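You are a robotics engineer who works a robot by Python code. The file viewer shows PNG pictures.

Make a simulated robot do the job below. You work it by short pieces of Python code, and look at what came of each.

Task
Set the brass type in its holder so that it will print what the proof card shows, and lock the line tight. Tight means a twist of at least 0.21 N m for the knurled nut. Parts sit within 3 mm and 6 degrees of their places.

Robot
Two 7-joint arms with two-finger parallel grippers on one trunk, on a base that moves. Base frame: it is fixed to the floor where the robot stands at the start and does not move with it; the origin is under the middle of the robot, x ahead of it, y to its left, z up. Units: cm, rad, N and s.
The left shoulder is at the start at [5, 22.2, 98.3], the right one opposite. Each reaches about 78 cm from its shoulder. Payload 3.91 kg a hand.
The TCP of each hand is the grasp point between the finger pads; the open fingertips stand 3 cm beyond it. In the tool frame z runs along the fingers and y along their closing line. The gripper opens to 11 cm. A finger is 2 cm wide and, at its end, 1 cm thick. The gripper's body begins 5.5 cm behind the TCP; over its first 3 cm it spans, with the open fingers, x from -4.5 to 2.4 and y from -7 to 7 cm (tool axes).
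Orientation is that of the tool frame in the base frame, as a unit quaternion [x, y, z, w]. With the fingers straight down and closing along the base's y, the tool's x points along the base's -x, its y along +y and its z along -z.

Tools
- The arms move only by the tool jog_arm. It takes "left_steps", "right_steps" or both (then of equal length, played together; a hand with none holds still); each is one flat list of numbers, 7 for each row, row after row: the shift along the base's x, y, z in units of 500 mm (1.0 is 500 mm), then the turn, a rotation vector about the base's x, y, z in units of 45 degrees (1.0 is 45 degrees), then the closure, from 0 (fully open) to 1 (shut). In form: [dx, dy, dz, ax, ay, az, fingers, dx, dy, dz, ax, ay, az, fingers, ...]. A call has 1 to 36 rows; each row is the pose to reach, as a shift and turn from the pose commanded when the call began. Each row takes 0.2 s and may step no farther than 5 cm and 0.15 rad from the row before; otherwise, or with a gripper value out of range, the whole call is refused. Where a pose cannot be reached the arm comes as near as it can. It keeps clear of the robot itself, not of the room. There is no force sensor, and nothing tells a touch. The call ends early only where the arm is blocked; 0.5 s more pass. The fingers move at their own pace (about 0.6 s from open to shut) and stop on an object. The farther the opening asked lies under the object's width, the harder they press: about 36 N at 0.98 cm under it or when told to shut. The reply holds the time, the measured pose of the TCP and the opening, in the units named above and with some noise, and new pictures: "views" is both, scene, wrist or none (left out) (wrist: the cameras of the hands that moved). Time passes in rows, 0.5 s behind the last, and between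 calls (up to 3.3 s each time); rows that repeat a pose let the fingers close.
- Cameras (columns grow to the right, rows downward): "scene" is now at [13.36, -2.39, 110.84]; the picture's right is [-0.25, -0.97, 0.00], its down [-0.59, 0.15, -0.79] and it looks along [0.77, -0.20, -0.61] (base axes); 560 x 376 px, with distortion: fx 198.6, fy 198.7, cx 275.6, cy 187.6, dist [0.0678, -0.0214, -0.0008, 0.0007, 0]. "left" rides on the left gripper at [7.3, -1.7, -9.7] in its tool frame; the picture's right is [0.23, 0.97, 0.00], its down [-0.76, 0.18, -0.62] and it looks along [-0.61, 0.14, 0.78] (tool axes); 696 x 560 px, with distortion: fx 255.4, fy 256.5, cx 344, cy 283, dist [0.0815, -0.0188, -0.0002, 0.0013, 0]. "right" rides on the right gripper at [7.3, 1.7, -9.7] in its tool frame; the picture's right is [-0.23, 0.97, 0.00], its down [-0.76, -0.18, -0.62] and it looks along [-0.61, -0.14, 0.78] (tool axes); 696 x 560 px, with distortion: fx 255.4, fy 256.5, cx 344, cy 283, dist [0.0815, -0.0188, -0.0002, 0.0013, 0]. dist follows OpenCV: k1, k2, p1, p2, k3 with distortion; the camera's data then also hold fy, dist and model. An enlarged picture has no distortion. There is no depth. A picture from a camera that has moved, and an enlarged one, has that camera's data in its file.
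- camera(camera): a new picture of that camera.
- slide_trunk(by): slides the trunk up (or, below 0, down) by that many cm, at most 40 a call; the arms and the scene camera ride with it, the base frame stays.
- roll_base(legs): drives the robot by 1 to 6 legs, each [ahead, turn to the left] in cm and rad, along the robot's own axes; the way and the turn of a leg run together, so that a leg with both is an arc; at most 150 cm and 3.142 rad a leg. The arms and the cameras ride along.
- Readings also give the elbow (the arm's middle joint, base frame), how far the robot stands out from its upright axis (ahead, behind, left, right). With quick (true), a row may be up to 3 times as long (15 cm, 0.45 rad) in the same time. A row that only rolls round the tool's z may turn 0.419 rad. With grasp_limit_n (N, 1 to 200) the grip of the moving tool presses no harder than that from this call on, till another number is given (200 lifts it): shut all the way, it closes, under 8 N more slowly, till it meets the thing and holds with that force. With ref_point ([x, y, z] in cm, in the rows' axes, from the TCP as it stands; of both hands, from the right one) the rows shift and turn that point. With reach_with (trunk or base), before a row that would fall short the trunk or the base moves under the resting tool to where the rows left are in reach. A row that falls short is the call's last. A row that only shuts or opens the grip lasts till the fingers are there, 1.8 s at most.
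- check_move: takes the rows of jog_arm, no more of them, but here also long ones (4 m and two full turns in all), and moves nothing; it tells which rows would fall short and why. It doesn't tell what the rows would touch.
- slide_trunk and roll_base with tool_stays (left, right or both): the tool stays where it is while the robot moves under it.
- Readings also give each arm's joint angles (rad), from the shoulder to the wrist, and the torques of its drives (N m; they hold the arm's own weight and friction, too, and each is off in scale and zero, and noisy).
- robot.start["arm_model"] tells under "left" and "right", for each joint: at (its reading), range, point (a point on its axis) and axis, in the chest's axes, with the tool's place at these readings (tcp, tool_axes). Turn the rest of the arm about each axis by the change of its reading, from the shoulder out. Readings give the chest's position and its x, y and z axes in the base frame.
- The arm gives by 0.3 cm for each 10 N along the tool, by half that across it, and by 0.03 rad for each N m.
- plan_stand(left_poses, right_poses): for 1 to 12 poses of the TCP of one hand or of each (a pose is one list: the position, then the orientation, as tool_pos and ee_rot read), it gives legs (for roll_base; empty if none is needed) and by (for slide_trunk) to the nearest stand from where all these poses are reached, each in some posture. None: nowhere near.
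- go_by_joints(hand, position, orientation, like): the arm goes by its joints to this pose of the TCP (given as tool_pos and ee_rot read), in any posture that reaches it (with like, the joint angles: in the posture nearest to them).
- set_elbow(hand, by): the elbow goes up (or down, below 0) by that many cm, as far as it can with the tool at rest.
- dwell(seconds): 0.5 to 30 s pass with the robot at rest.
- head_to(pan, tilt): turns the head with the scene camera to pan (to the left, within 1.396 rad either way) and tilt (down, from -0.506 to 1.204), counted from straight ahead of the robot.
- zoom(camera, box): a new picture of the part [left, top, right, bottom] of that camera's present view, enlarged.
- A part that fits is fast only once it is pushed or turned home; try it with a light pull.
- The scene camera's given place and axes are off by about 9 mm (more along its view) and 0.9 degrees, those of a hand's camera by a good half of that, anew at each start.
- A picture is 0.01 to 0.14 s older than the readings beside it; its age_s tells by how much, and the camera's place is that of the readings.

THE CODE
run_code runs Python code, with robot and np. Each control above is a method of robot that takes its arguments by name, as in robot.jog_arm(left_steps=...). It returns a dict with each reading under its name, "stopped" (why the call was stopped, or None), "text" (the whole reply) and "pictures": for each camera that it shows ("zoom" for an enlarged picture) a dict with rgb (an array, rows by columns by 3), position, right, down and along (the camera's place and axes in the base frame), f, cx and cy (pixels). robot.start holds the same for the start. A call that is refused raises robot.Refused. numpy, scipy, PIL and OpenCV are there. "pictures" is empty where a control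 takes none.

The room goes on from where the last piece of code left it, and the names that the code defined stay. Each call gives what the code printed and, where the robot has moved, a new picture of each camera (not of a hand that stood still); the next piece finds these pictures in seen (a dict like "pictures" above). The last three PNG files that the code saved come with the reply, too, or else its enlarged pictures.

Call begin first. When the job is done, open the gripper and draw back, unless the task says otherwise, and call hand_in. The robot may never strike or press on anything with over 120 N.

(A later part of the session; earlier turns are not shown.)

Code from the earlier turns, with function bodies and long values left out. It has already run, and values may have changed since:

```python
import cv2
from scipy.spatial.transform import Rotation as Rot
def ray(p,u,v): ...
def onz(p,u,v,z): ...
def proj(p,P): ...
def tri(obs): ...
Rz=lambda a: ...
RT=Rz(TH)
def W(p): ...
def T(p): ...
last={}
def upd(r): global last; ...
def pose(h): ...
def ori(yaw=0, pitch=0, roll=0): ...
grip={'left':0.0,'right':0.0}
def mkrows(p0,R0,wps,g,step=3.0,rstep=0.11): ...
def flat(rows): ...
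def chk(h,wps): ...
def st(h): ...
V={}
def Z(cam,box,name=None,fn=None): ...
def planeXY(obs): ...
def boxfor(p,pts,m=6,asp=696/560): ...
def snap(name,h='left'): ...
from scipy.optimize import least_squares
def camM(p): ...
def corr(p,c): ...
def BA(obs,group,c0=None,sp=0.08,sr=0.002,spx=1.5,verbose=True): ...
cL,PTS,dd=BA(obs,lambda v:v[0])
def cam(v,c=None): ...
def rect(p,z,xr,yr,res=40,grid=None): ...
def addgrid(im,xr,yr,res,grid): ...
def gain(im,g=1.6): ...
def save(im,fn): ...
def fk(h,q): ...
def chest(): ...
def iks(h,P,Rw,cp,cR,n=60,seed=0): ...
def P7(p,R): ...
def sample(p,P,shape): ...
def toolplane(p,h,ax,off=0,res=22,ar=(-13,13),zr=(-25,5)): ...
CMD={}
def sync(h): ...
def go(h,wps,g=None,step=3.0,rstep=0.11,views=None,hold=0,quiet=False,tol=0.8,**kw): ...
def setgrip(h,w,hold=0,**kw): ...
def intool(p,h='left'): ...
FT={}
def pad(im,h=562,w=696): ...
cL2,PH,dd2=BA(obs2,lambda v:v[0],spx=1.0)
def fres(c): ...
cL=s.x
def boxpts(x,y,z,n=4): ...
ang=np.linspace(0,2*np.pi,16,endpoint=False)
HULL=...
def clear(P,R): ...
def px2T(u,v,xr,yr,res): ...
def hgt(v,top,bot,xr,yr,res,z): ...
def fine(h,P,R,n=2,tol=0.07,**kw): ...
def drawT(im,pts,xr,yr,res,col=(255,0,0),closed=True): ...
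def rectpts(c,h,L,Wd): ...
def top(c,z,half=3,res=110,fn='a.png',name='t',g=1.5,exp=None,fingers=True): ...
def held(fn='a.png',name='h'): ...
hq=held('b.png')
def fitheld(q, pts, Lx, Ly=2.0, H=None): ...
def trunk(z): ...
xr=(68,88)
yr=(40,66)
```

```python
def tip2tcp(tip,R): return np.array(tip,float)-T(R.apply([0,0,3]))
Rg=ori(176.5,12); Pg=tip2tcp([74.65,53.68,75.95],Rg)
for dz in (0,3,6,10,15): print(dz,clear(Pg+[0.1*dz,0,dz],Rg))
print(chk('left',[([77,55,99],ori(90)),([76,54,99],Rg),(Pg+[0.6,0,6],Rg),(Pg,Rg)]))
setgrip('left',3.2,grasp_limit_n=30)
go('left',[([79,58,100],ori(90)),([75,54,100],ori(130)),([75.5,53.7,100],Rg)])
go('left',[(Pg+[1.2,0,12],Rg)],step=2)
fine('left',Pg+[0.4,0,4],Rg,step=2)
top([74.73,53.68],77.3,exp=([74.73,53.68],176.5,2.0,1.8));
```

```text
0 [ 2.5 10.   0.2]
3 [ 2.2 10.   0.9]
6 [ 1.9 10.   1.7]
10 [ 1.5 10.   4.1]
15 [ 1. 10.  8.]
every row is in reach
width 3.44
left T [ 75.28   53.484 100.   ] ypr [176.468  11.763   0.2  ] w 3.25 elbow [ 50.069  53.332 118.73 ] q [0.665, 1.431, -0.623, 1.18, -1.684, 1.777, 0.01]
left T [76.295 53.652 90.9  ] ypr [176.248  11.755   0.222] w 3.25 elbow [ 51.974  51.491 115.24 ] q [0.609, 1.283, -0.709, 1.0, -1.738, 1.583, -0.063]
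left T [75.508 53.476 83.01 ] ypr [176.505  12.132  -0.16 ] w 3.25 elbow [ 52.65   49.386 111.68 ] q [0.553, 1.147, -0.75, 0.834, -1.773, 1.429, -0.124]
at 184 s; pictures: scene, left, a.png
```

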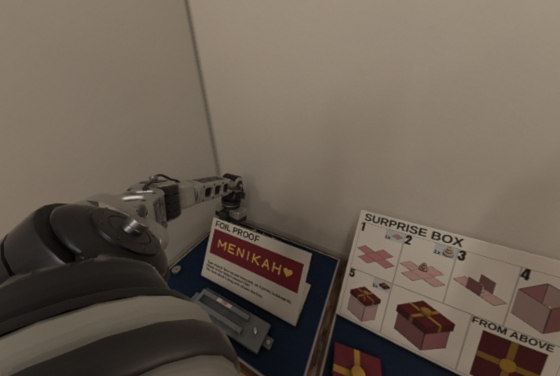

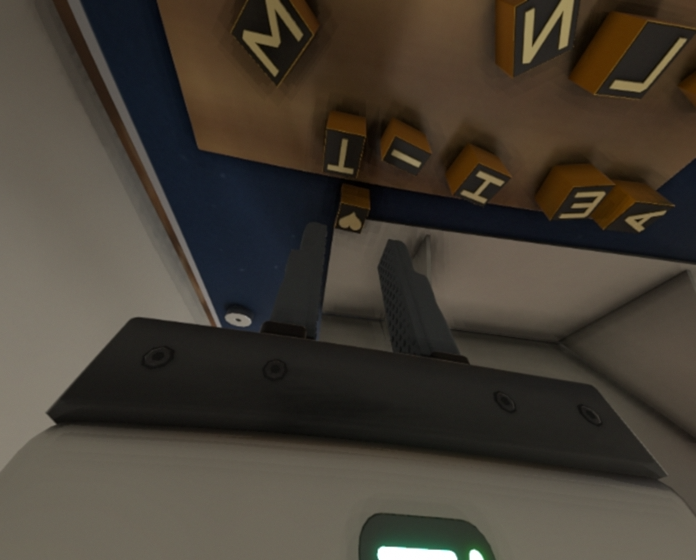

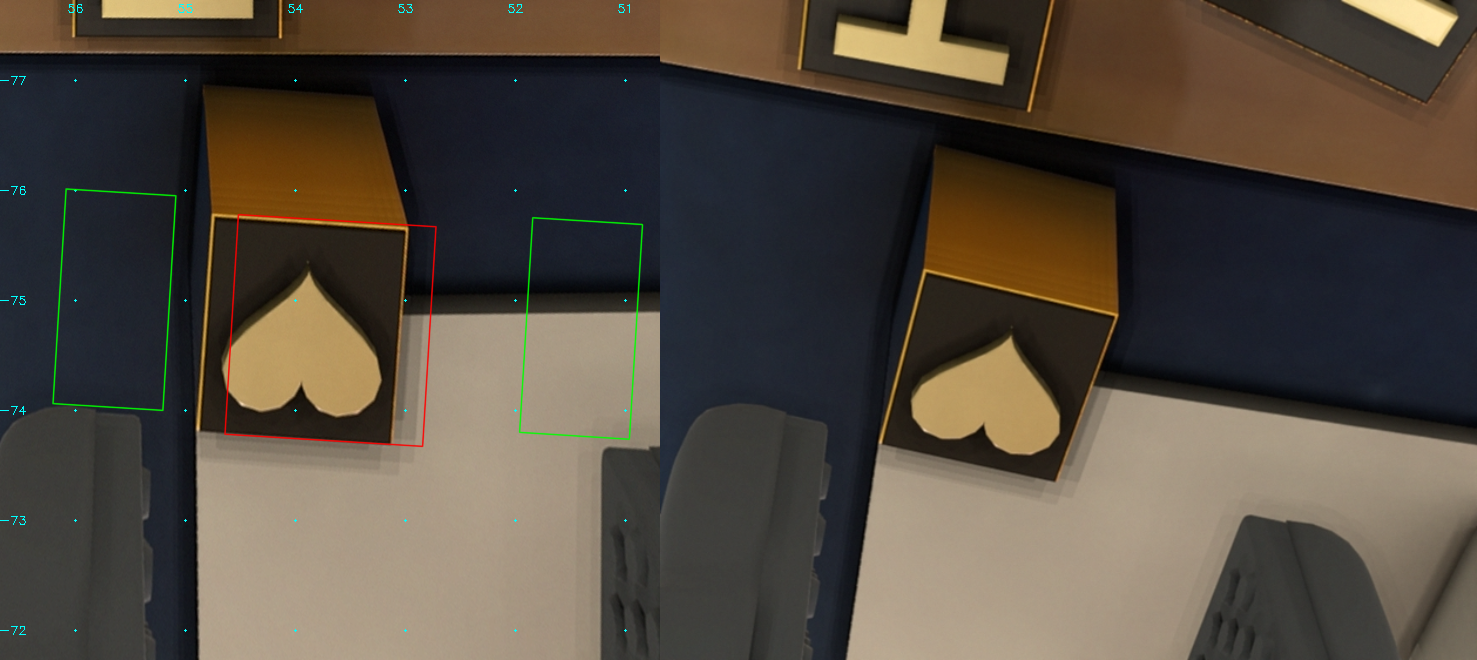

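```python
def jog(d=(0,0,0),rv=(0,0,0),n=1,hold=0,h='left',**kw):
    d=W(d); rv=W(np.radians(rv))
    rows=[list(d*i/n/50)+list(rv*i/n/(np.pi/4))+[grip[h]] for i in range(1,n+1)]; rows+=[rows[-1]]*hold
    r=upd(robot.jog_arm(**{h+'_steps':flat(rows)},**kw))
    if r.get('stopped'): sync(h)
    else: CMD[h]=(CMD[h][0]+d,Rot.from_rotvec(rv)*CMD[h][1])
    return r
bx=boxfor(cam('t0'),[[74.73+a,53.9+b,77.3] for a in (-2.5,2.5) for b in (-2.5,2.5)],m=0)
ref=cam(Z('left',bx))
def heartpos():
    q=Z('left',bx); p=dict(ref); p['rgb']=q['rgb']
    im=rect(p,77.4,(73.2,76.2),(52.4,55.4),100).astype(int)
    m=((im[...,0]-im[...,2]>25)&(im[...,1]>75)&(im[...,2]>38)).astype(np.uint8)
    m=cv2.morphologyEx(m,cv2.MORPH_OPEN,np.ones((9,9),np.uint8))
    n,lab,stt,cen=cv2.connectedComponentsWithStats(m); k=1+np.argmin(np.linalg.norm(cen[1:]-[150,160],axis=1))
    return np.array([76.2-cen[k][1]/100,55.4-cen[k][0]/100]),stt[k][4]
h0,_=heartpos(); p0=T(pose('left')[0]); c=np.zeros(3)
for d in [(0,0,0),(0,.1,0),(0,.1,0),(0,.1,0),(0,.1,0),(0,-.1,0),(0,-.1,0),(0,-.1,0),(0,-.1,0),(.1,0,0),(.1,0,0),(.1,0,0),(-.1,0,0),(-.1,0,0),(-.1,0,0)]:
    jog(d); c+=d; hp,a=heartpos()
    print('cmd',c,'read',T(pose('left')[0])-p0,'seen',h0-hp,a,last['left_joint angles'])
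save(gain(V['t']['rgb']),'a.png')
```

```text
cmd [0. 0. 0.] read [-0.004  0.022  0.   ] seen [-0.002  0.023] 11102 [0.553, 1.148, -0.75, 0.833, -1.773, 1.429, -0.124]
cmd [0.  0.1 0. ] read [0.037 0.187 0.   ] seen [-0.07   0.152] 10975 [0.55, 1.15, -0.75, 0.833, -1.772, 1.428, -0.127]
cmd [0.  0.2 0. ] read [0.004 0.386 0.05 ] seen [-0.043  0.328] 11057 [0.555, 1.148, -0.75, 0.822, -1.773, 1.429, -0.134]
cmd [0.  0.3 0. ] read [-0.012  0.51  -0.05 ] seen [-0.078  0.386] 11022 [0.553, 1.148, -0.75, 0.822, -1.772, 1.428, -0.136]
cmd [0.  0.4 0. ] read [ 0.047  0.429 -0.05 ] seen [-0.121  0.475] 11106 [0.552, 1.15, -0.75, 0.822, -1.77, 1.428, -0.138]
cmd [0.  0.3 0. ] read [-0.085  0.593 -0.15 ] seen [-0.089  0.411] 11111 [0.553, 1.148, -0.75, 0.822, -1.772, 1.428, -0.136]
cmd [0.  0.2 0. ] read [ 0.017  0.334 -0.19 ] seen [-0.12   0.241] 11054 [0.548, 1.152, -0.75, 0.833, -1.77, 1.428, -0.129]
cmd [0.  0.1 0. ] read [0.092 0.129 0.01 ] seen [-0.084  0.171] 11047 [0.55, 1.15, -0.75, 0.833, -1.772, 1.428, -0.126]
cmd [0. 0. 0.] read [-0.038  0.121 -0.08 ] seen [-0.005  0.177] 11154 [0.55, 1.148, -0.75, 0.829, -1.772, 1.426, -0.129]
cmd [0.1 0.  0. ] read [-0.038  0.121 -0.08 ] seen [-0.005  0.176] 11247 [0.55, 1.148, -0.75, 0.829, -1.772, 1.426, -0.129]
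cmd [0.2 0.  0. ] read [ 0.117  0.332 -0.16 ] seen [0.128 0.138] 11249 [0.559, 1.143, -0.752, 0.82, -1.777, 1.429, -0.131]
cmd [0.3 0.  0. ] read [ 0.205  0.347 -0.06 ] seen [0.171 0.09 ] 11059 [0.564, 1.14, -0.754, 0.817, -1.78, 1.433, -0.133]
cmd [0.2 0.  0. ] read [ 0.205  0.347 -0.06 ] seen [0.168 0.093] 11142 [0.564, 1.14, -0.754, 0.817, -1.778, 1.431, -0.133]
cmd [0.1 0.  0. ] read [ 0.184  0.121 -0.16 ] seen [0.044 0.145] 11037 [0.555, 1.147, -0.752, 0.827, -1.773, 1.428, -0.129]
cmd [0. 0. 0.] read [ 0.17   0.123 -0.16 ] seen [0.019 0.142] 11129 [0.555, 1.147, -0.752, 0.827, -1.773, 1.428, -0.129]
at 191 s; pictures: scene, a.png
```

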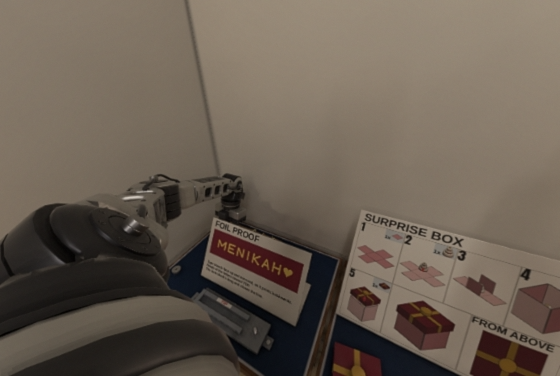

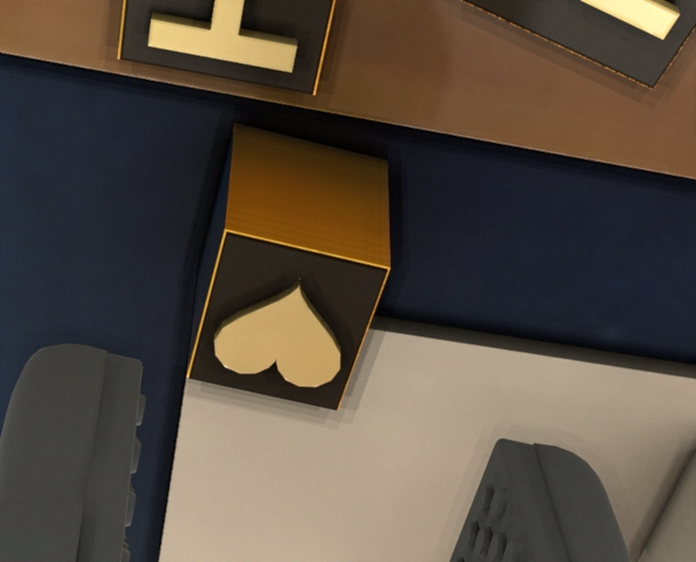

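```python
Ms=[];Ps=[]
for d in [(0,.1,0),(0,0,.3),(0,-.1,0),(0,0,-.3),(0,.2,0),(0,0,0)]:
    r=jog(d,views='wrist'); q=intool(r['pictures']['left']); Ps.append(q['position']); Ms.append(camM(q))
print(np.mean(Ps,0),np.std(Ps,0)); NOMP=np.mean(Ps,0); NOMR=Rot.from_matrix(Ms).mean(); print(NOMR.as_matrix().T,[round((Rot.from_matrix(m)*NOMR.inv()).magnitude(),4) for m in Ms])
def tcam(p):
    q=dict(p); q['position']=NOMP.copy(); q['right'],q['down'],q['along']=NOMR.as_matrix().T; return q
for k in FT: print(k,FT[k]['position'],FT[k]['along']); FT[k]=tcam(FT[k])
print(hq['position'],V['t']['along'],V['t0']['along'])
s=least_squares(fres,cL2); print(s.x,s.fun); cL=s.x
hq=tcam(hq); HX=fitheld(hq,dict(tnl=(243,364),tnr=(439,404),tfr=(386,545),bnl=(246,269),bnr=(421,307)),1.8)
```

```text
[ 7.289 -1.696 -9.72 ] [0.039 0.11  0.08 ]
[[ 0.225  0.974  0.001]
 [-0.762  0.177 -0.622]
 [-0.607  0.139  0.783]] [0.0009, 0.0009, 0.0013, 0.0007, 0.0013, 0.0009]
3.29 [ 7.404 -1.667 -9.65 ] [-0.607  0.14   0.782]
R11 [ 7.4   -1.672 -9.65 ] [-0.607  0.141  0.782]
L11 [ 7.4   -1.672 -9.65 ] [-0.607  0.141  0.782]
0 [ 7.4   -1.672 -9.65 ] [-0.607  0.141  0.782]
[ 7.355 -1.76  -9.624] [-0.672  0.376 -0.638] [-0.672  0.376 -0.638]
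[-0.566 -0.057  0.265  0.003  0.003  0.002] [-0.419 -0.612  0.446 -0.618  0.014  1.195  0.422  0.305  0.289 -0.647 -0.708  0.074  0.238  0.039]
top centre [ 0.023 -0.016  2.2  ] H 2.102 tilt,yaw deg [1.053 0.279] res [ 0.1 -0.6 -0.4  0.6  1.   0.1  0.  -0.3 -0.8  0.2]
at 194 s; pictures: scene
```

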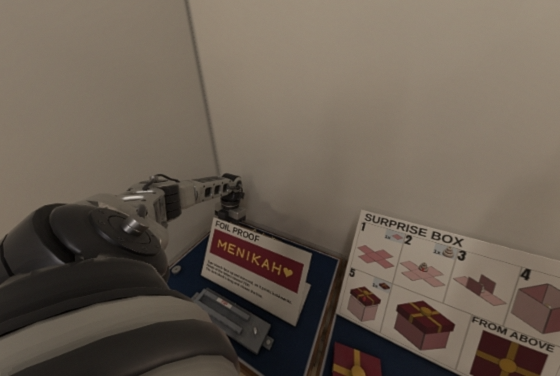

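```python
from scipy.optimize import minimize
from scipy.ndimage import map_coordinates, gaussian_filter
NOMP=np.array([7.3,-1.7,-9.7])
def ccam(p,h='left'):
    P,R=CMD[h]; q=dict(p); q['position']=P+R.apply(NOMP); q['right'],q['down'],q['along']=(R*NOMR).as_matrix().T
    return corr(q,cL)
def pj(p,P):
    c=(RT.apply(P)-p['position'])@camM(p); return np.stack([p['f']*c[:,0]/c[:,2]+p['cx'],p.get('fy',p['f'])*c[:,1]/c[:,2]+p['cy']],1)
def outline(x,L,Wd,ins,n=14):
    c=np.array(rectpts(x[:2],x[2],L-2*ins,Wd-2*ins)); t=np.linspace(0.1,0.9,n)[:,None]
    P=np.vstack([c[i]*(1-t)+c[(i+1)%4]*t for i in range(4)]); return np.c_[P,np.full(len(P),x[3])]
def fittop(p,c,hd,z,L,Wd,rng=0.6,arng=6):
    im=p['rgb'].astype(float); F=np.clip(im[...,0]-im[...,2],0,45)
    def score(x,G):
        a=pj(p,outline(x,L,Wd,0.012)); b=pj(p,outline(x,L,Wd,0.09))
        return -(map_coordinates(G,[a[:,1],a[:,0]],order=1)-map_coordinates(G,[b[:,1],b[:,0]],order=1)).mean()
    G=gaussian_filter(F,2.0); best=[]
    for dx in np.arange(-rng,rng+.01,0.06):
        for dy in np.arange(-rng,rng+.01,0.06):
            for da in np.arange(-arng,arng+.1,3):
                x=[c[0]+dx,c[1]+dy,hd+da,z]; best.append((score(x,G),x))
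    best.sort(key=lambda a:a[0]); G=gaussian_filter(F,1.0); o=T(p['position']); out=[]
    for s_,x0 in best[:4]:
        def unp(y):
            k=(o[2]-y[3])/(o[2]-z); return [o[0]+(y[0]-o[0])*k,o[1]+(y[1]-o[1])*k,y[2],y[3]]
        r=minimize(lambda y:score(unp(y),G),x0,method='Nelder-Mead',options=dict(initial_simplex=np.array(x0)+np.vstack([np.zeros(4),np.diag([.04,.04,1.5,.25])]),xatol=1e-3,fatol=1e-3))
        out.append((r.fun,unp(r.x),r.x))
    f,x,y=min(out,key=lambda a:a[0]); return np.array(x),np.array([y[0],y[1],y[2],z]),-f
def look(c,z,half=3,name='t'):
    p=ccam(snap(name+'0'))
    q=ccam(Z('left',boxfor(p,[[c[0]+a,c[1]+b,z] for a in (-half,half) for b in (-half,half)],m=0),name)); V[name+'c']=q
    return q
def show(q,c,z,half=3,res=110,fn='a.png',g=1.5,rects=(),fingers=True):
    xr=(c[0]-half,c[0]+half); yr=(c[1]-half,c[1]+half)
    im=addgrid(gain(rect(q,z,xr,yr,res),g),xr,yr,res,1)
    if fingers:
        P,R=CMD['left']; w=last['left_gripper_width']/2
        for s in (-1,1): drawT(im,[T(P+R.apply([x,s*y,3])) for x,y in [(1,w),(1,w+1),(-1,w+1),(-1,w)]],xr,yr,res,(0,255,0))
    for e in rects: drawT(im,rectpts(*e),xr,yr,res)
    if fn: save(np.hstack([im,cv2.resize(gain(q['rgb'],g),(int(q['rgb'].shape[1]*im.shape[0]/q['rgb'].shape[0]),im.shape[0]))]),fn)
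    return im
def locate(c,hd,z,Wd,fn='a.png',half=3,**kw):
    q=look(c,z,half); x,y,f=fittop(q,c,hd,z,2.0,Wd,**kw)
    print('free z',x,'fixed z',y,'score',round(f,1),'| cmd-cam minus read-cam',T(q['position']-cam('t')['position']))
    show(q,c,x[3],half,fn=fn,rects=[(x[:2],x[2],2.0,Wd)]); return x,y
x,y=locate([74.73,53.8],176.5,77.3,1.8); print(T(CMD['left'][0]))
```

```text
free z [ 74.95   53.762 175.93   77.174] fixed z [ 75.041  53.779 175.93   77.3  ] score 25.4 | cmd-cam minus read-cam [ 0.031 -0.116 -0.058]
[75.673 53.842 82.884]
at 194 s; pictures: a.png
```

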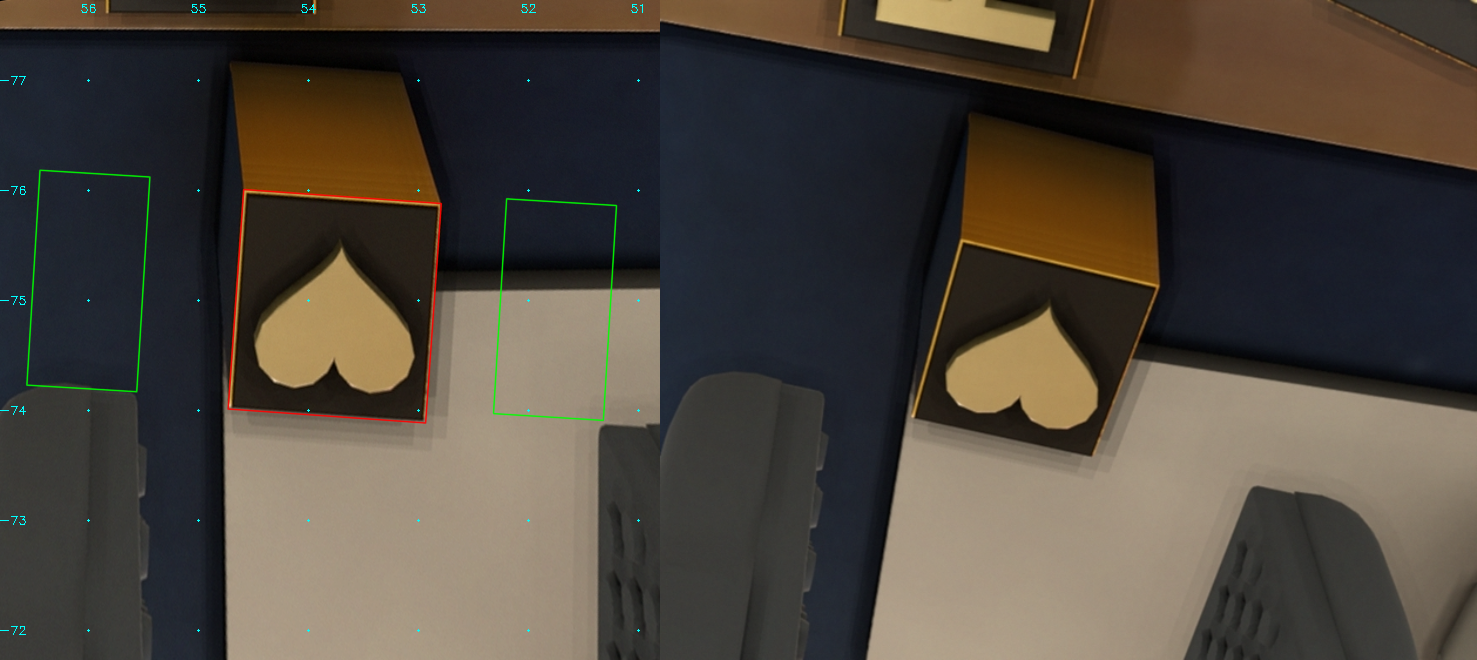

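```python
Rg=ori(176,12); Pg=tip2tcp([74.85,53.76,75.9],Rg)
go('left',[(Pg+[0,0,2],Rg),(Pg,Rg)],step=1.2)
setgrip('left',0,hold=2,grasp_limit_n=30)
go('left',[(Pg+[0,0,1.5],Rg)],step=1.0)
def hz(): return Z('left',[295,165,425,275])['rgb']
a=hz()
go('left',[(Pg+[0,5,1.5],Rg),(Pg+[0,0,1.5],Rg),(Pg+[0,5,1.5],Rg),(Pg+[0,3,1.5],Rg)],step=2.5)
upd(robot.dwell(seconds=6)); print(last['left_gripper_width'])
b=hz(); save(gain(np.hstack([a,b])),'a.png')
```

```text
left T [75.324 53.763 78.97 ] ypr [175.991  12.031  -0.145] w 3.25 elbow [ 54.031  47.534 109.46 ] q [0.571, 1.044, -0.777, 0.661, -1.801, 1.354, -0.211]
width 1.73
left T [75.275 53.95  80.54 ] ypr [175.991  12.031  -0.145] w 1.73 elbow [ 53.293  48.296 110.7  ] q [0.559, 1.091, -0.768, 0.735, -1.785, 1.382, -0.18]
left T [75.297 56.882 80.41 ] ypr [176.141  12.024  -0.161] w 1.73 elbow [ 54.073  47.75  110.08 ] q [0.621, 1.068, -0.798, 0.567, -1.78, 1.374, -0.314]
1.73
at 205 s; pictures: scene, left, a.png
```

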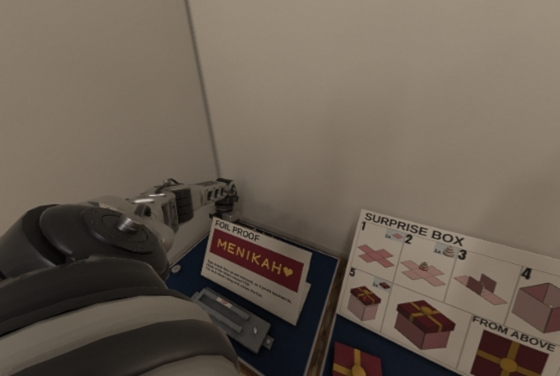

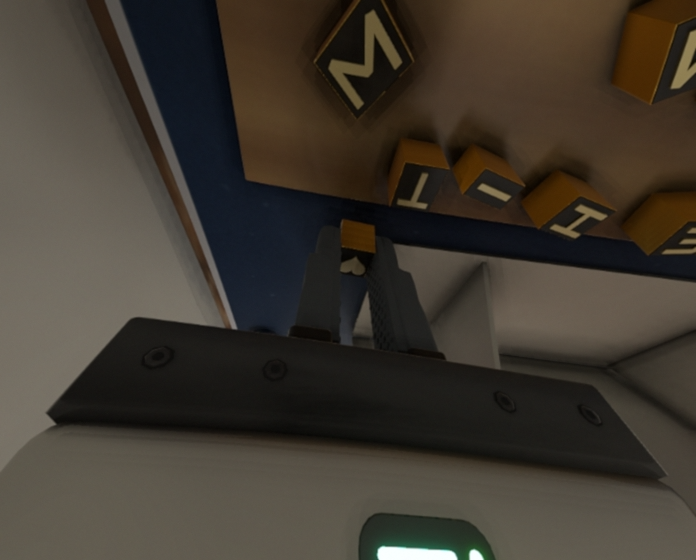

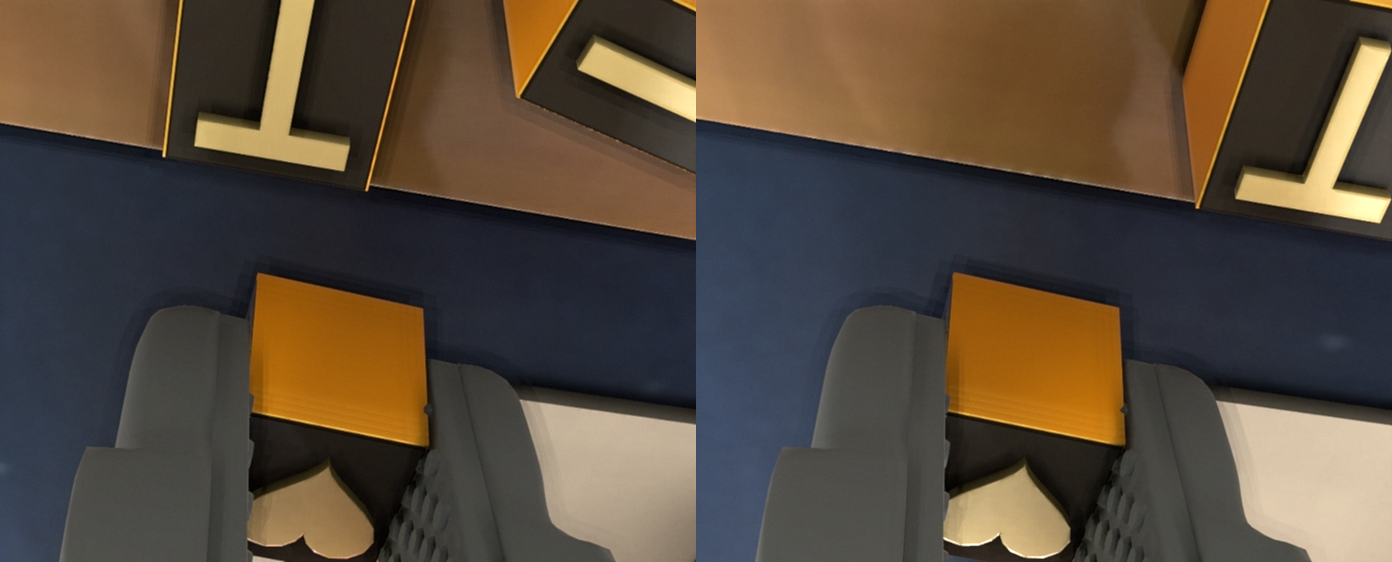

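```python
def clear2(P,R):
    Q=T(R.apply(HULL)+W(P))
    # card slab as segment in X,z : (61,75)-(70.4,92.7), Y 20.5..54.9
    a=np.array([61,75.]);b=np.array([70.5,92.8]); xz=Q[:,[0,2]]; t=np.clip((xz-a)@(b-a)/((b-a)@(b-a)),0,1)
    d=np.linalg.norm(xz-a-t[:,None]*(b-a),axis=1); dy=np.maximum(np.maximum(Q[:,1]-54.95,20.4-Q[:,1]),0)
    return np.round([90.3-Q[:,0].max(),69.4-Q[:,1].max(),np.hypot(d,dy).min()-0.3],1)
HULL=np.vstack([boxpts((-2.4,2.4),(-5.6,5.6),(-10.4,-5.5),8),boxpts((-4.5,-2.4),(-1.6,1.6),(-10.6,-6.8),5),boxpts((6,9.4),(-3.6,0.2),(-13.8,-10.4),5),boxpts((3,6),(-2.4,0),(-15,-12.5),3),boxpts((-1,1),(-3.2,3.2),(-5.5,3),5),
  np.array([[3.4*np.cos(a),3.4*np.sin(a),z] for a in ang for z in (-11,-12.5,-14)]),np.array([[5*np.cos(a),5*np.sin(a),z] for a in ang for z in (-17,-21)])])
def pathclear(wps,h='left'):
    p,R=CMD[h]; p=T(p); m=np.full(3,99.)
    for P,R2 in wps:
        P=np.array(P,float); rv=(R2*R.inv()).as_rotvec(); n=int(max(np.linalg.norm(P-p),np.linalg.norm(rv)*10))+2
        for t in np.linspace(0,1,n): m=np.minimum(m,clear2(p+(P-p)*t,Rot.from_rotvec(rv*t)*R))
        p,R=P,R2
    return m
def sgo(wps,minc=0.6,**kw):
    m=pathclear(wps); print('clearance back,left,card',m)
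    assert m.min()>=minc,'too close'
    r=go('left',wps,**kw)
    if grip['left']>0.99 and last['left_gripper_width']<0.5: raise RuntimeError('EMPTY HAND')
    return r
Rc=ori(180,12)
sgo([([75.5,62.1,83],Rc)],step=2)
sgo([([66,62.1,83],Rc)],step=2)
sgo([([59,62.1,83],Rc),([55,57.5,83],Rc)],step=2)
print(last['stands out'])
```

```text
clearance back,left,card [2.5 1.7 2.6]
left T [75.326 60.722 82.68 ] ypr [179.066  12.308  -0.25 ] w 1.73 elbow [ 57.847  44.373 111.46 ] q [0.873, 0.962, -0.801, 0.124, -1.909, 1.396, -0.555]
!! OFF TARGET 1.4255844973686496 0.01854103489962025 t: 206.1
left_tool_pos: [96.63, 4.88, 82.68]
left_ee_rot: [0.943, -0.315, -0.101, -0.036]
left_gripper_width: 1.73
left_joint angles: [0.873, 0.962, -0.801, 0.124, -1.909, 1.396, -0.555]
left_joint torques: [9.31, 8.1, 1.56, 1.24, -0.07, 0.03, 0.03]
left_elbow: [72.88, 1.92, 111.46]
left hand out of reach, approached as far as the arm can: row 4 (row 4: the arm is stretched; short by 1.7 cm and 0.
Traceback (most recent call last):
  File "code51", line 24, in <module>
    sgo([([75.5,62.1,83],Rc)],step=2)
    ~~~^^^^^^^^^^^^^^^^^^^^^^^^^^^^^^
  File "code51", line 20, in sgo
    r=go('left',wps,**kw)
  File "code34", line 17, in go
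    sync(h); print('!! OFF TARGET',e,ea,r['text'][:400]); raise RuntimeError('off target')
                                                          ^^^^^^^^^^^^^^^^^^^^^^^^^^^^^^^^
RuntimeError: off target
at 206 s; pictures: scene, left
```

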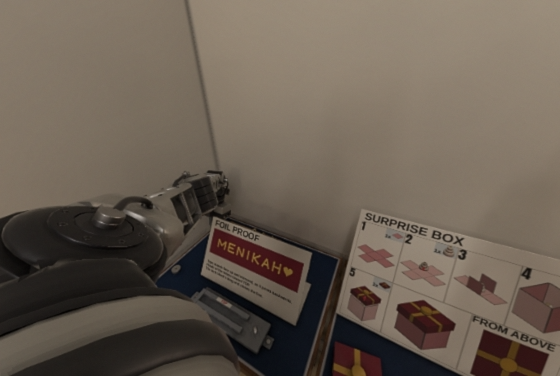

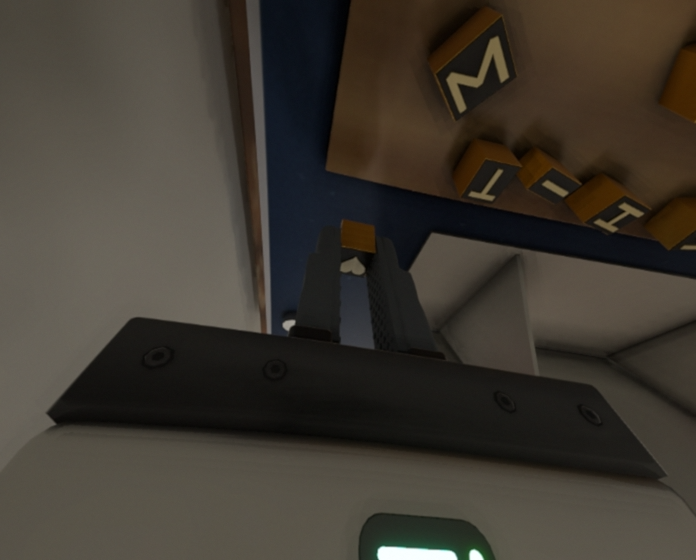

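```python
sgo([([73.5,60.9,83.5],Rc),([71.5,62.1,83.5],Rc)],step=1.5)
sgo([([65,62.1,83.5],Rc)],step=2)
sgo([([59,62.1,83.5],Rc),([55,57.5,83.5],Rc)],step=2)
print(last['stands out'])
```

```text
clearance back,left,card [2.8 1.7 1.3]
left T [71.442 62.054 83.28 ] ypr [179.983  11.947   0.383] w 1.73 elbow [ 50.814  51.625 112.79 ] q [0.398, 1.243, -0.658, 0.693, -1.649, 1.388, -0.314]
clearance back,left,card [6.7 1.7 1.3]
left T [64.867 61.902 83.27 ] ypr [179.983  11.947   0.383] w 1.73 elbow [ 47.305  54.909 120.3  ] q [-0.117, 1.562, -0.696, 1.114, -1.194, 1.058, -0.209]
clearance back,left,card [13.2  1.7  1.3]
left T [54.917 57.31  83.09 ] ypr [179.994  11.982   0.272] w 1.73 elbow [ 48.778  53.458 128.38 ] q [-0.279, 1.873, -1.023, 1.644, -0.922, 0.536, -0.147]
[41.7, 29.3, 64.4, 46.4]
at 210 s; pictures: scene, left
```

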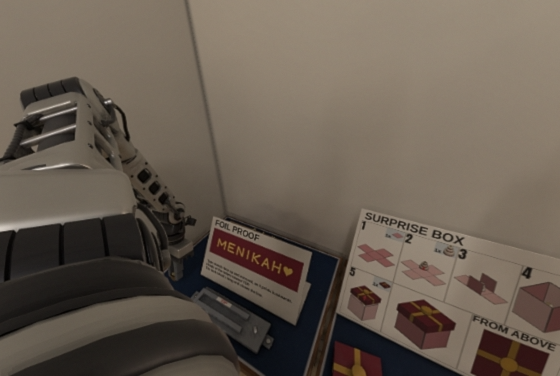

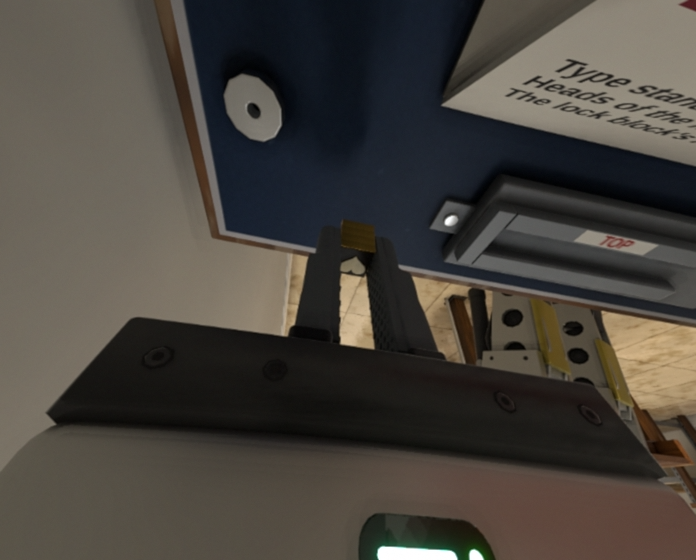

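```python
def rebias(h='left',ds=((0,0,0.3),(0.3,0,0),(0,0.3,0),(-0.3,-0.3,-0.3))):
    E=[];A=[]
    for d in ds:
        r=jog(d,h=h); p,R=pose(h); E.append(p-CMD[h][0]); A.append((R*CMD[h][1].inv()).as_rotvec())
    e=np.mean(E,0); a=np.mean(A,0); CMD[h]=(CMD[h][0]+e,Rot.from_rotvec(a)*CMD[h][1]); print('rebias',T(e),np.degrees(T(a)))
ST=np.array([54.4,56.5])
Ps=tip2tcp([ST[0]-0.1,ST[1],75.9],Rc)
go('left',[(Ps+[0,0,1.5],Rc)],step=1.5); rebias()
go('left',[(Ps+[0,0,0.5],Rc),(Ps,Rc)],step=0.5)
a=hz()
setgrip('left',3.2,hold=1)
b=hz(); save(gain(np.hstack([a,b])),'b.png')
go('left',[(Ps+[0,0,4],Rc)],step=1.5)
sgo([([ST[0],ST[1],83],ori(90))])
x,y=locate(ST,180,77.17,1.8)
```

```text
left T [54.534 56.339 79.88 ] ypr [179.99   12.09    0.308] w 1.73 elbow [ 48.575  54.164 125.7  ] q [-0.353, 1.772, -0.93, 1.604, -1.059, 0.529, -0.033]
rebias [-0.214 -0.148 -0.312] [-0.356 -0.017  0.06 ]
left T [55.174 56.496 78.89 ] ypr [-179.947   12.158   -0.282] w 1.73 elbow [ 48.024  54.566 124.58 ] q [-0.363, 1.724, -0.887, 1.559, -1.119, 0.562, 0.0]
width 3.21
left T [55.072 56.483 83.   ] ypr [179.944  11.686  -0.304] w 3.21 elbow [ 48.842  53.813 128.19 ] q [-0.311, 1.871, -0.981, 1.665, -0.981, 0.527, -0.072]
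clearance back,left,card [23.1  7.   2.8]
left T [54.541 56.653 83.16 ] ypr [89.983 -0.308 -0.1  ] w 3.21 elbow [ 45.652  54.871 129.55 ] q [0.084, 1.894, -1.388, 1.782, -1.122, 0.281, -1.597]
free z [ 54.303  56.309 179.506  76.99 ] fixed z [ 54.33   56.23  179.506  77.17 ] score 20.9 | cmd-cam minus read-cam [-0.067 -0.021 -0.239]
at 219 s; pictures: scene, left, b.png, a.png
```

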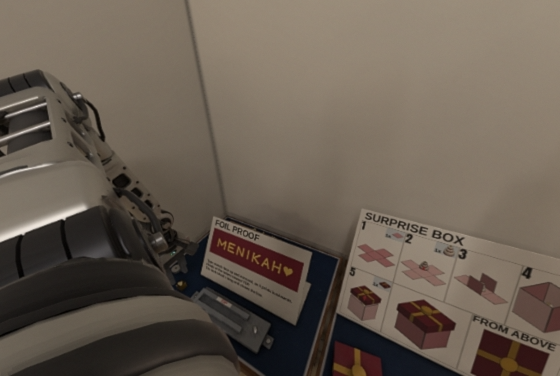

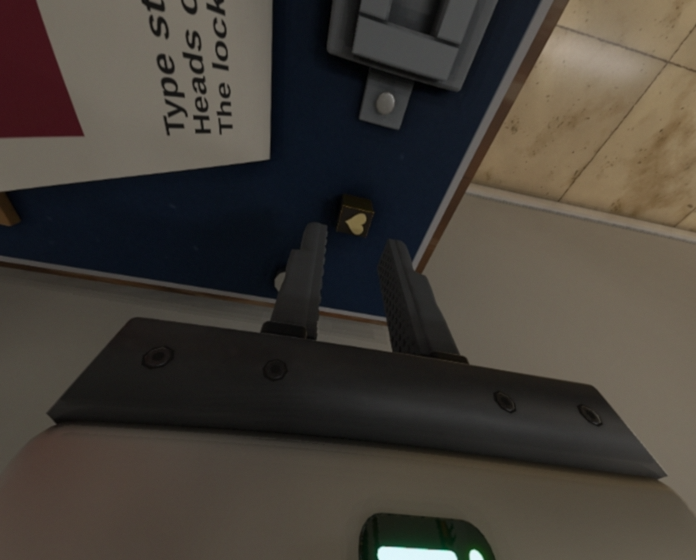

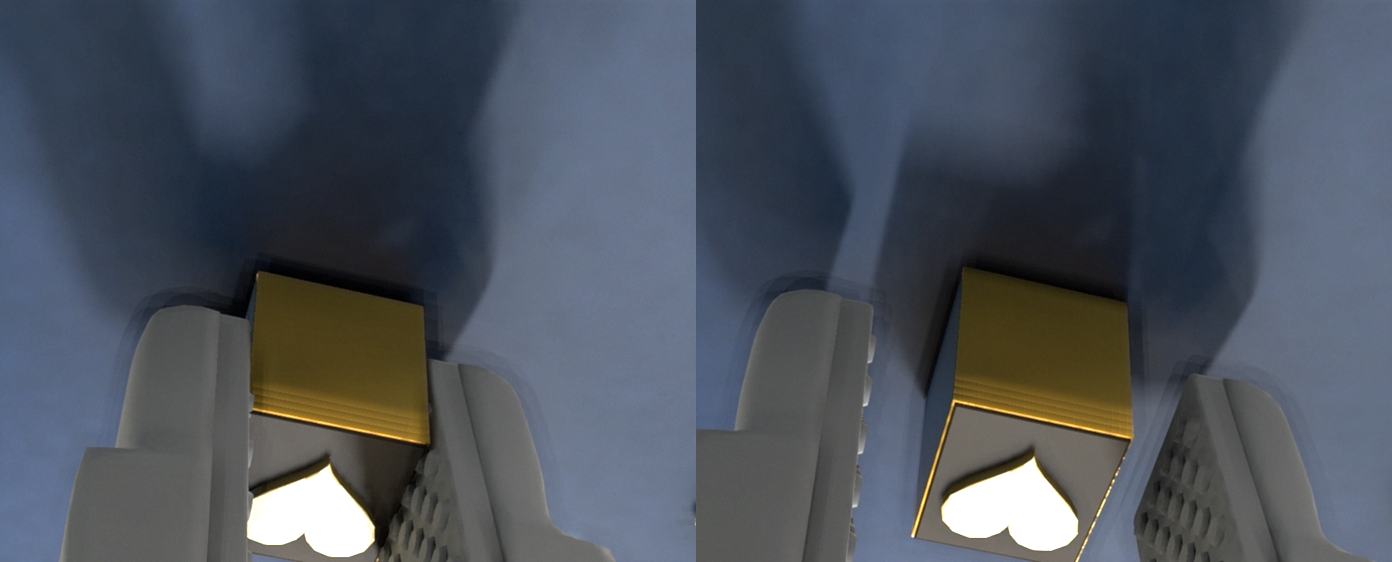

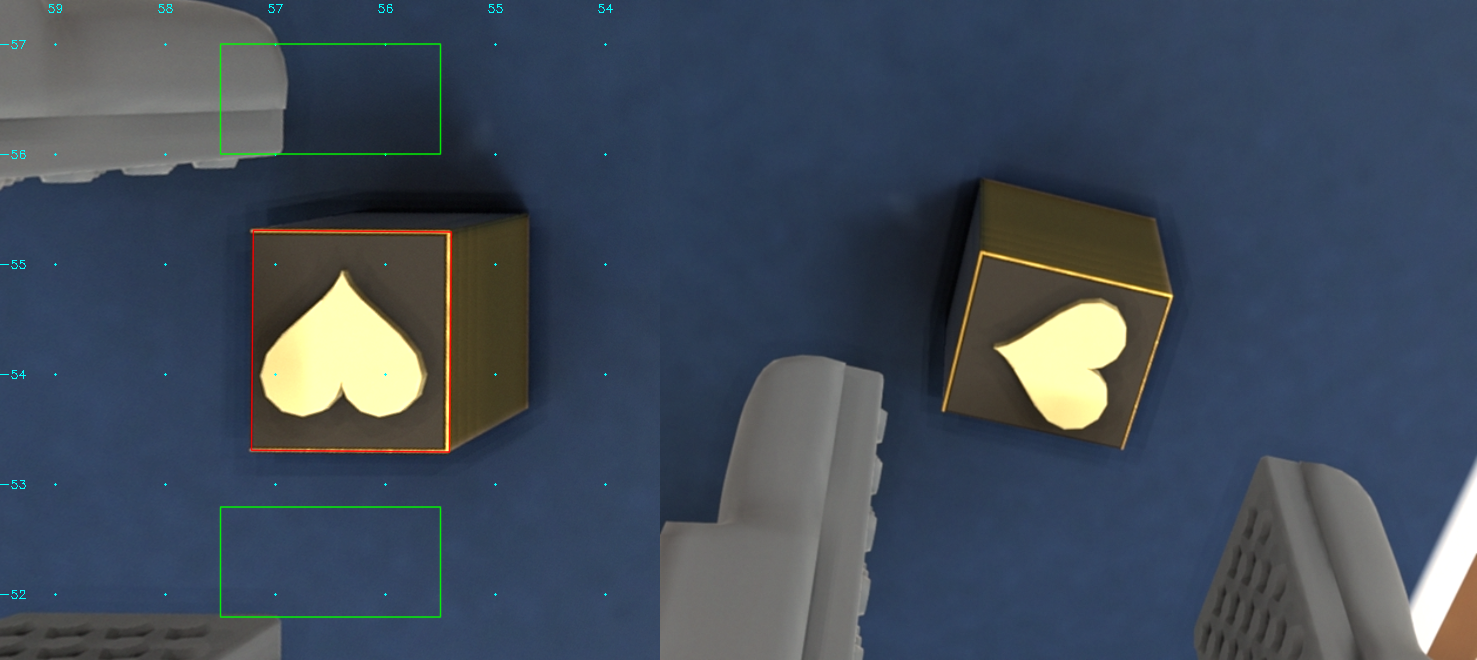

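```python
Rg=ori(89.5); Pg=np.array([x[0],x[1],x[3]-0.9+3])
go('left',[(Pg+[0,0,1.5],Rg),(Pg,Rg)],step=1.2)
setgrip('left',0,hold=2,grasp_limit_n=30)
go('left',[(Pg+[0,0,1.0],Rg)],step=1.0)
a=Z('left',[295,165,425,275],'ha')['rgb']
print(pathclear([(Pg+[0,0,1],ori(180)),(Pg+[0,0,1],ori(270))]))
sgo([(Pg+[0,0,1.0],ori(180)),(Pg+[0,0,1.0],ori(270))])
upd(robot.dwell(seconds=4))
b=Z('left',[295,165,425,275],'hb')['rgb']; save(gain(np.hstack([a,b]),1.3),'a.png')
```

```text
left T [54.344 56.498 79.17 ] ypr [89.573 -0.308 -0.101] w 3.21 elbow [ 46.525  55.319 125.78 ] q [0.023, 1.77, -1.356, 1.689, -1.203, 0.246, -1.534]
width 1.9
left T [54.345 56.276 80.23 ] ypr [89.573 -0.308 -0.101] w 1.9 elbow [ 46.238  55.136 126.93 ] q [0.031, 1.805, -1.363, 1.719, -1.183, 0.25, -1.548]
[25.9  3.   3.8]
clearance back,left,card [25.9  3.   3.8]
left T [54.386 56.22  80.27 ] ypr [-90.017  -0.052  -0.102] w 1.9 elbow [ 51.119  52.328 127.56 ] q [-0.637, 1.895, -0.888, 1.724, -0.215, 0.108, 0.794]
at 233 s; pictures: scene, left, a.png
```

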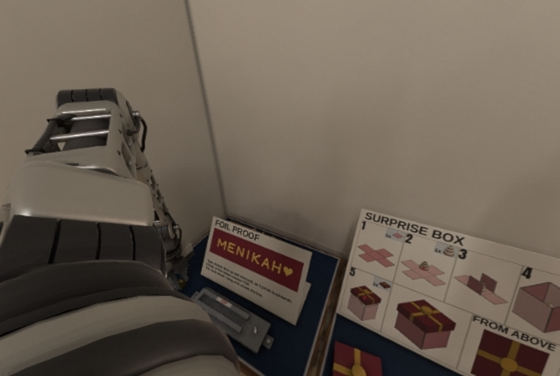

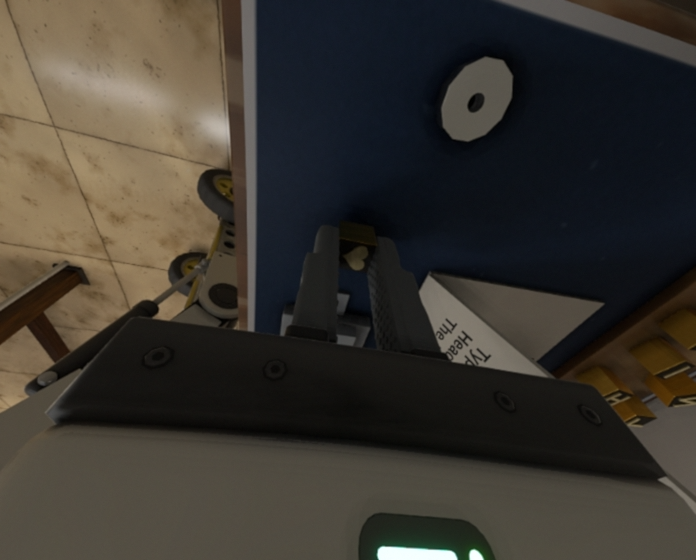

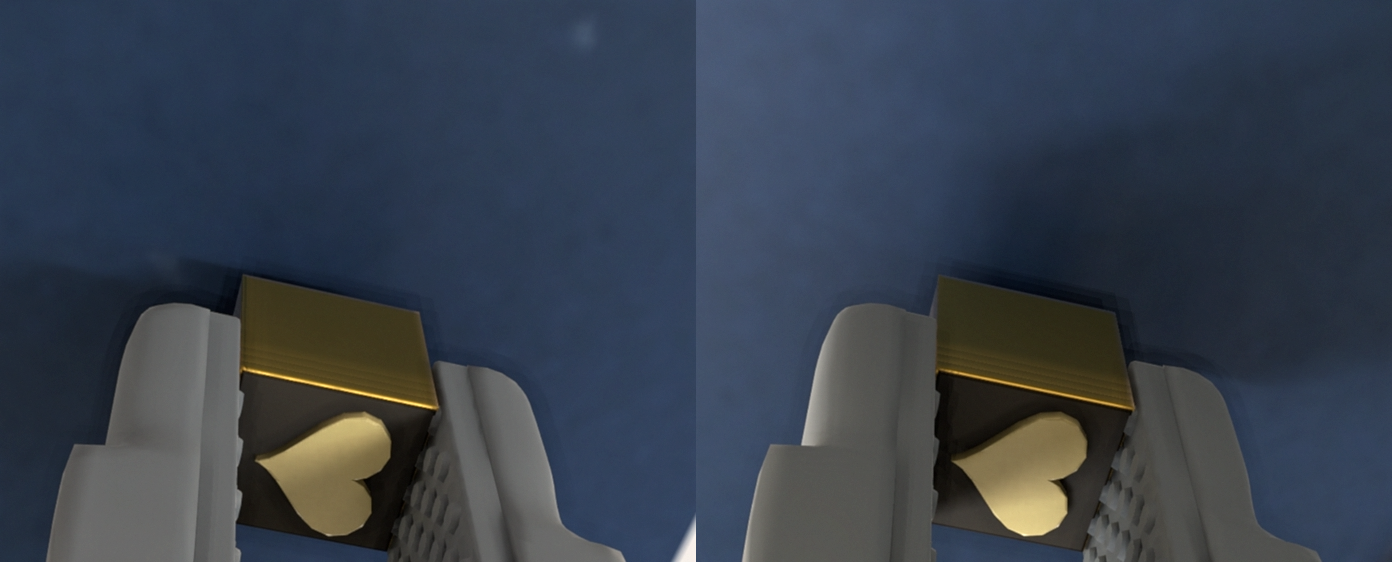

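```python
HX=fitheld(tcam(V['hb']),dict(tnl=(242,369),tnr=(437,409),tfr=(385,551),bnl=(243,274),bnr=(419,312)),1.8)
sgo([([54.4,54,83],ori(270))],step=1.5)
trunk(113); st('left'); rebias()
sgo([([54.4,46.5,83],ori(270)),([54.4,46.5,81.9],ori(270))],step=1.5)
ZR=77.15
def chan(Y,fn='a.png',Wd=1.8,hx=None,z=None,half=3.2,res=105,g=1.8):
    z=ZR if z is None else z
    c=[54.4,Y]; q=look(c,z,half,'c')
    P,R=CMD['left']; hx=HX if hx is None else hx
    Rt=Rot.from_rotvec([0,hx[4],hx[5]])
    B=np.array([T(P+R.apply(hx[:3]+Rt.apply([sx*Wd/2,sy*1.0,hx[3]]))) for sx,sy in [(1,1),(1,-1),(-1,-1),(-1,1)]])
    print('sort bottom centre',B.mean(0),'X range',B[:,0].min().round(2),B[:,0].max().round(2),'Y range',B[:,1].min().round(2),B[:,1].max().round(2))
    xr=(c[0]-half,c[0]+half); yr=(c[1]-half,c[1]+half)
    im=addgrid(gain(rect(q,z,xr,yr,res),g),xr,yr,res,0.5 if False else 1); drawT(im,B,xr,yr,res)
    save(np.hstack([im,cv2.resize(gain(q['rgb'],g),(int(q['rgb'].shape[1]*im.shape[0]/q['rgb'].shape[0]),im.shape[0]))]),fn)
    return q,B
q,B=chan(47.5)
```

```text
top centre [ 0.003 -0.031  2.159] H 2.127 tilt,yaw deg [0.461 0.247] res [-0.8 -0.5  0.1  0.5  0.7 -0.   0.9 -0.1 -0.9  0.1]
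clearance back,left,card [30.3  3.7  3.8]
left T [54.292 54.137 83.15 ] ypr [-90.119  -0.052  -0.102] w 1.9 elbow [ 51.776  51.05  131.   ] q [-0.56, 2.007, -0.955, 1.873, -0.183, 0.066, 0.805]
left T [54.369 53.996 83.18 ] ypr [-90.119  -0.052  -0.102] w 1.9 elbow [ 49.335  48.165 130.25 ] q [-0.269, 2.265, -1.185, 2.033, -0.178, 0.208, 0.794]
rebias [ 0.007  0.036 -0.04 ] [0. 0. 0.]
clearance back,left,card [30.3  6.   4.5]
left T [54.397 46.502 81.96 ] ypr [-90.119  -0.052  -0.102] w 1.9 elbow [ 53.191  45.083 129.62 ] q [-0.494, 2.334, -0.935, 2.229, -0.101, -0.003, 0.901]
sort bottom centre [54.369 46.52  77.613] X range 53.37 55.37 Y range 45.62 47.42
at 240 s; pictures: scene, right, left, a.png
```

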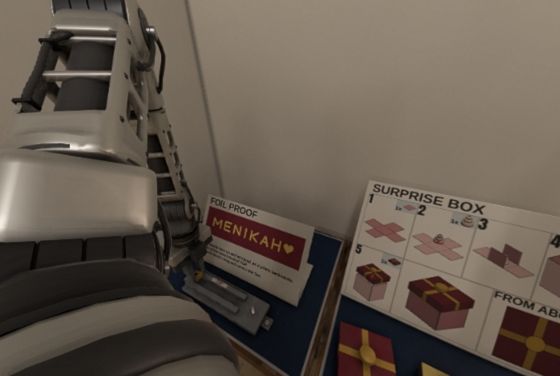

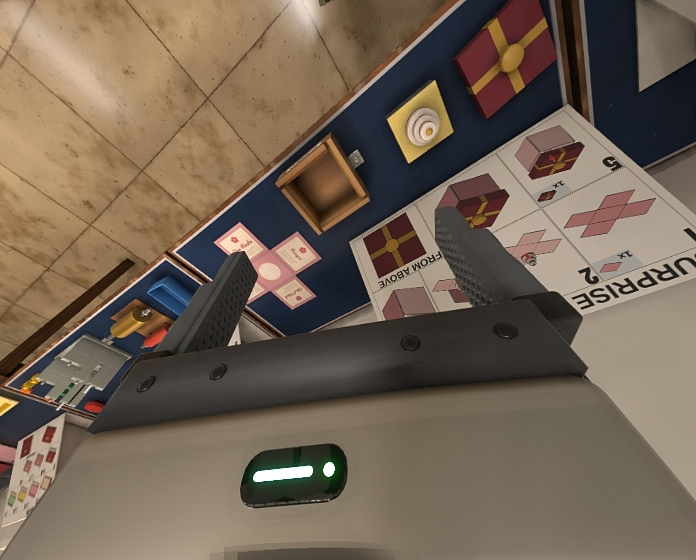

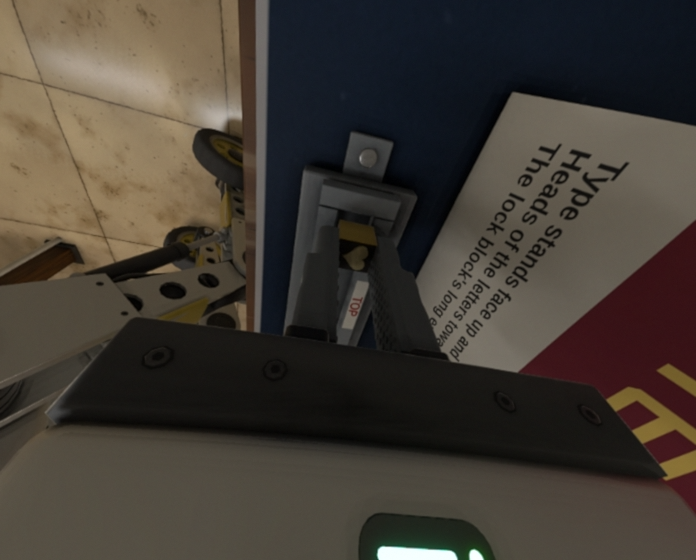

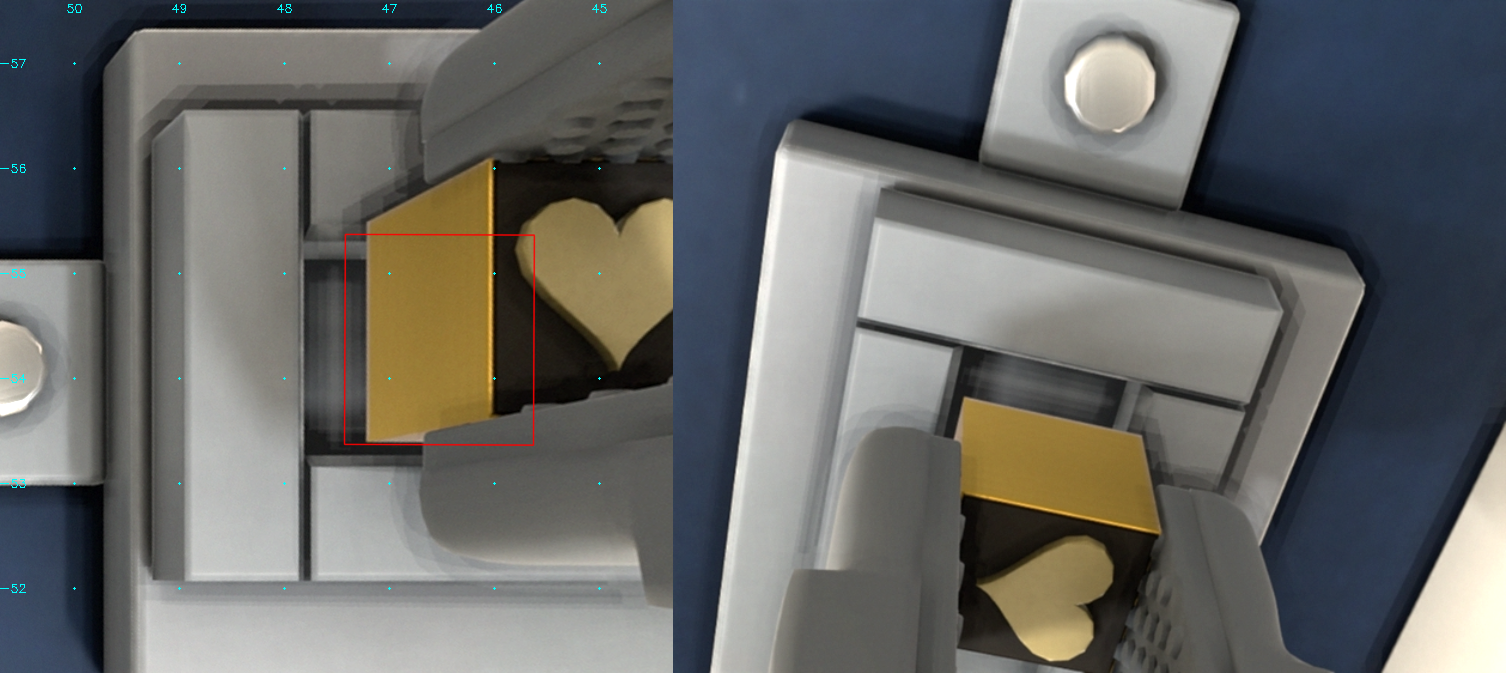

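```python
def zs(): 
    print('cmd',T(CMD['left'][0]),'read',T(pose('left')[0]),'w',last['left_gripper_width'],'tau',last['left_joint torques'])
jog((-0.06,0.1,0)); zs()
jog((0,0,-0.75),n=3); zs(); a=hz()
jog((0,0,-0.7),n=3); zs(); b=hz()
save(gain(np.hstack([a,b]),1.3),'b.png')
q,B=chan(47.5)
```

```text
cmd [54.34 46.6  81.9 ] read [54.269 46.594 81.75 ] w 1.9 tau [5.52, 7.36, 0.75, -0.25, -0.02, -0.01, 0.02]
cmd [54.34 46.6  81.15] read [54.213 46.603 81.34 ] w 1.9 tau [5.39, 7.02, 0.39, 0.14, -0.02, 0.05, 0.01]
cmd [54.34 46.6  80.45] read [54.415 46.478 80.39 ] w 1.9 tau [5.83, 7.12, 0.57, 0.42, -0.02, -0.17, 0.02]
sort bottom centre [54.309 46.62  76.163] X range 53.31 55.31 Y range 45.72 47.52
at 243 s; pictures: scene, left, b.png, a.png
```

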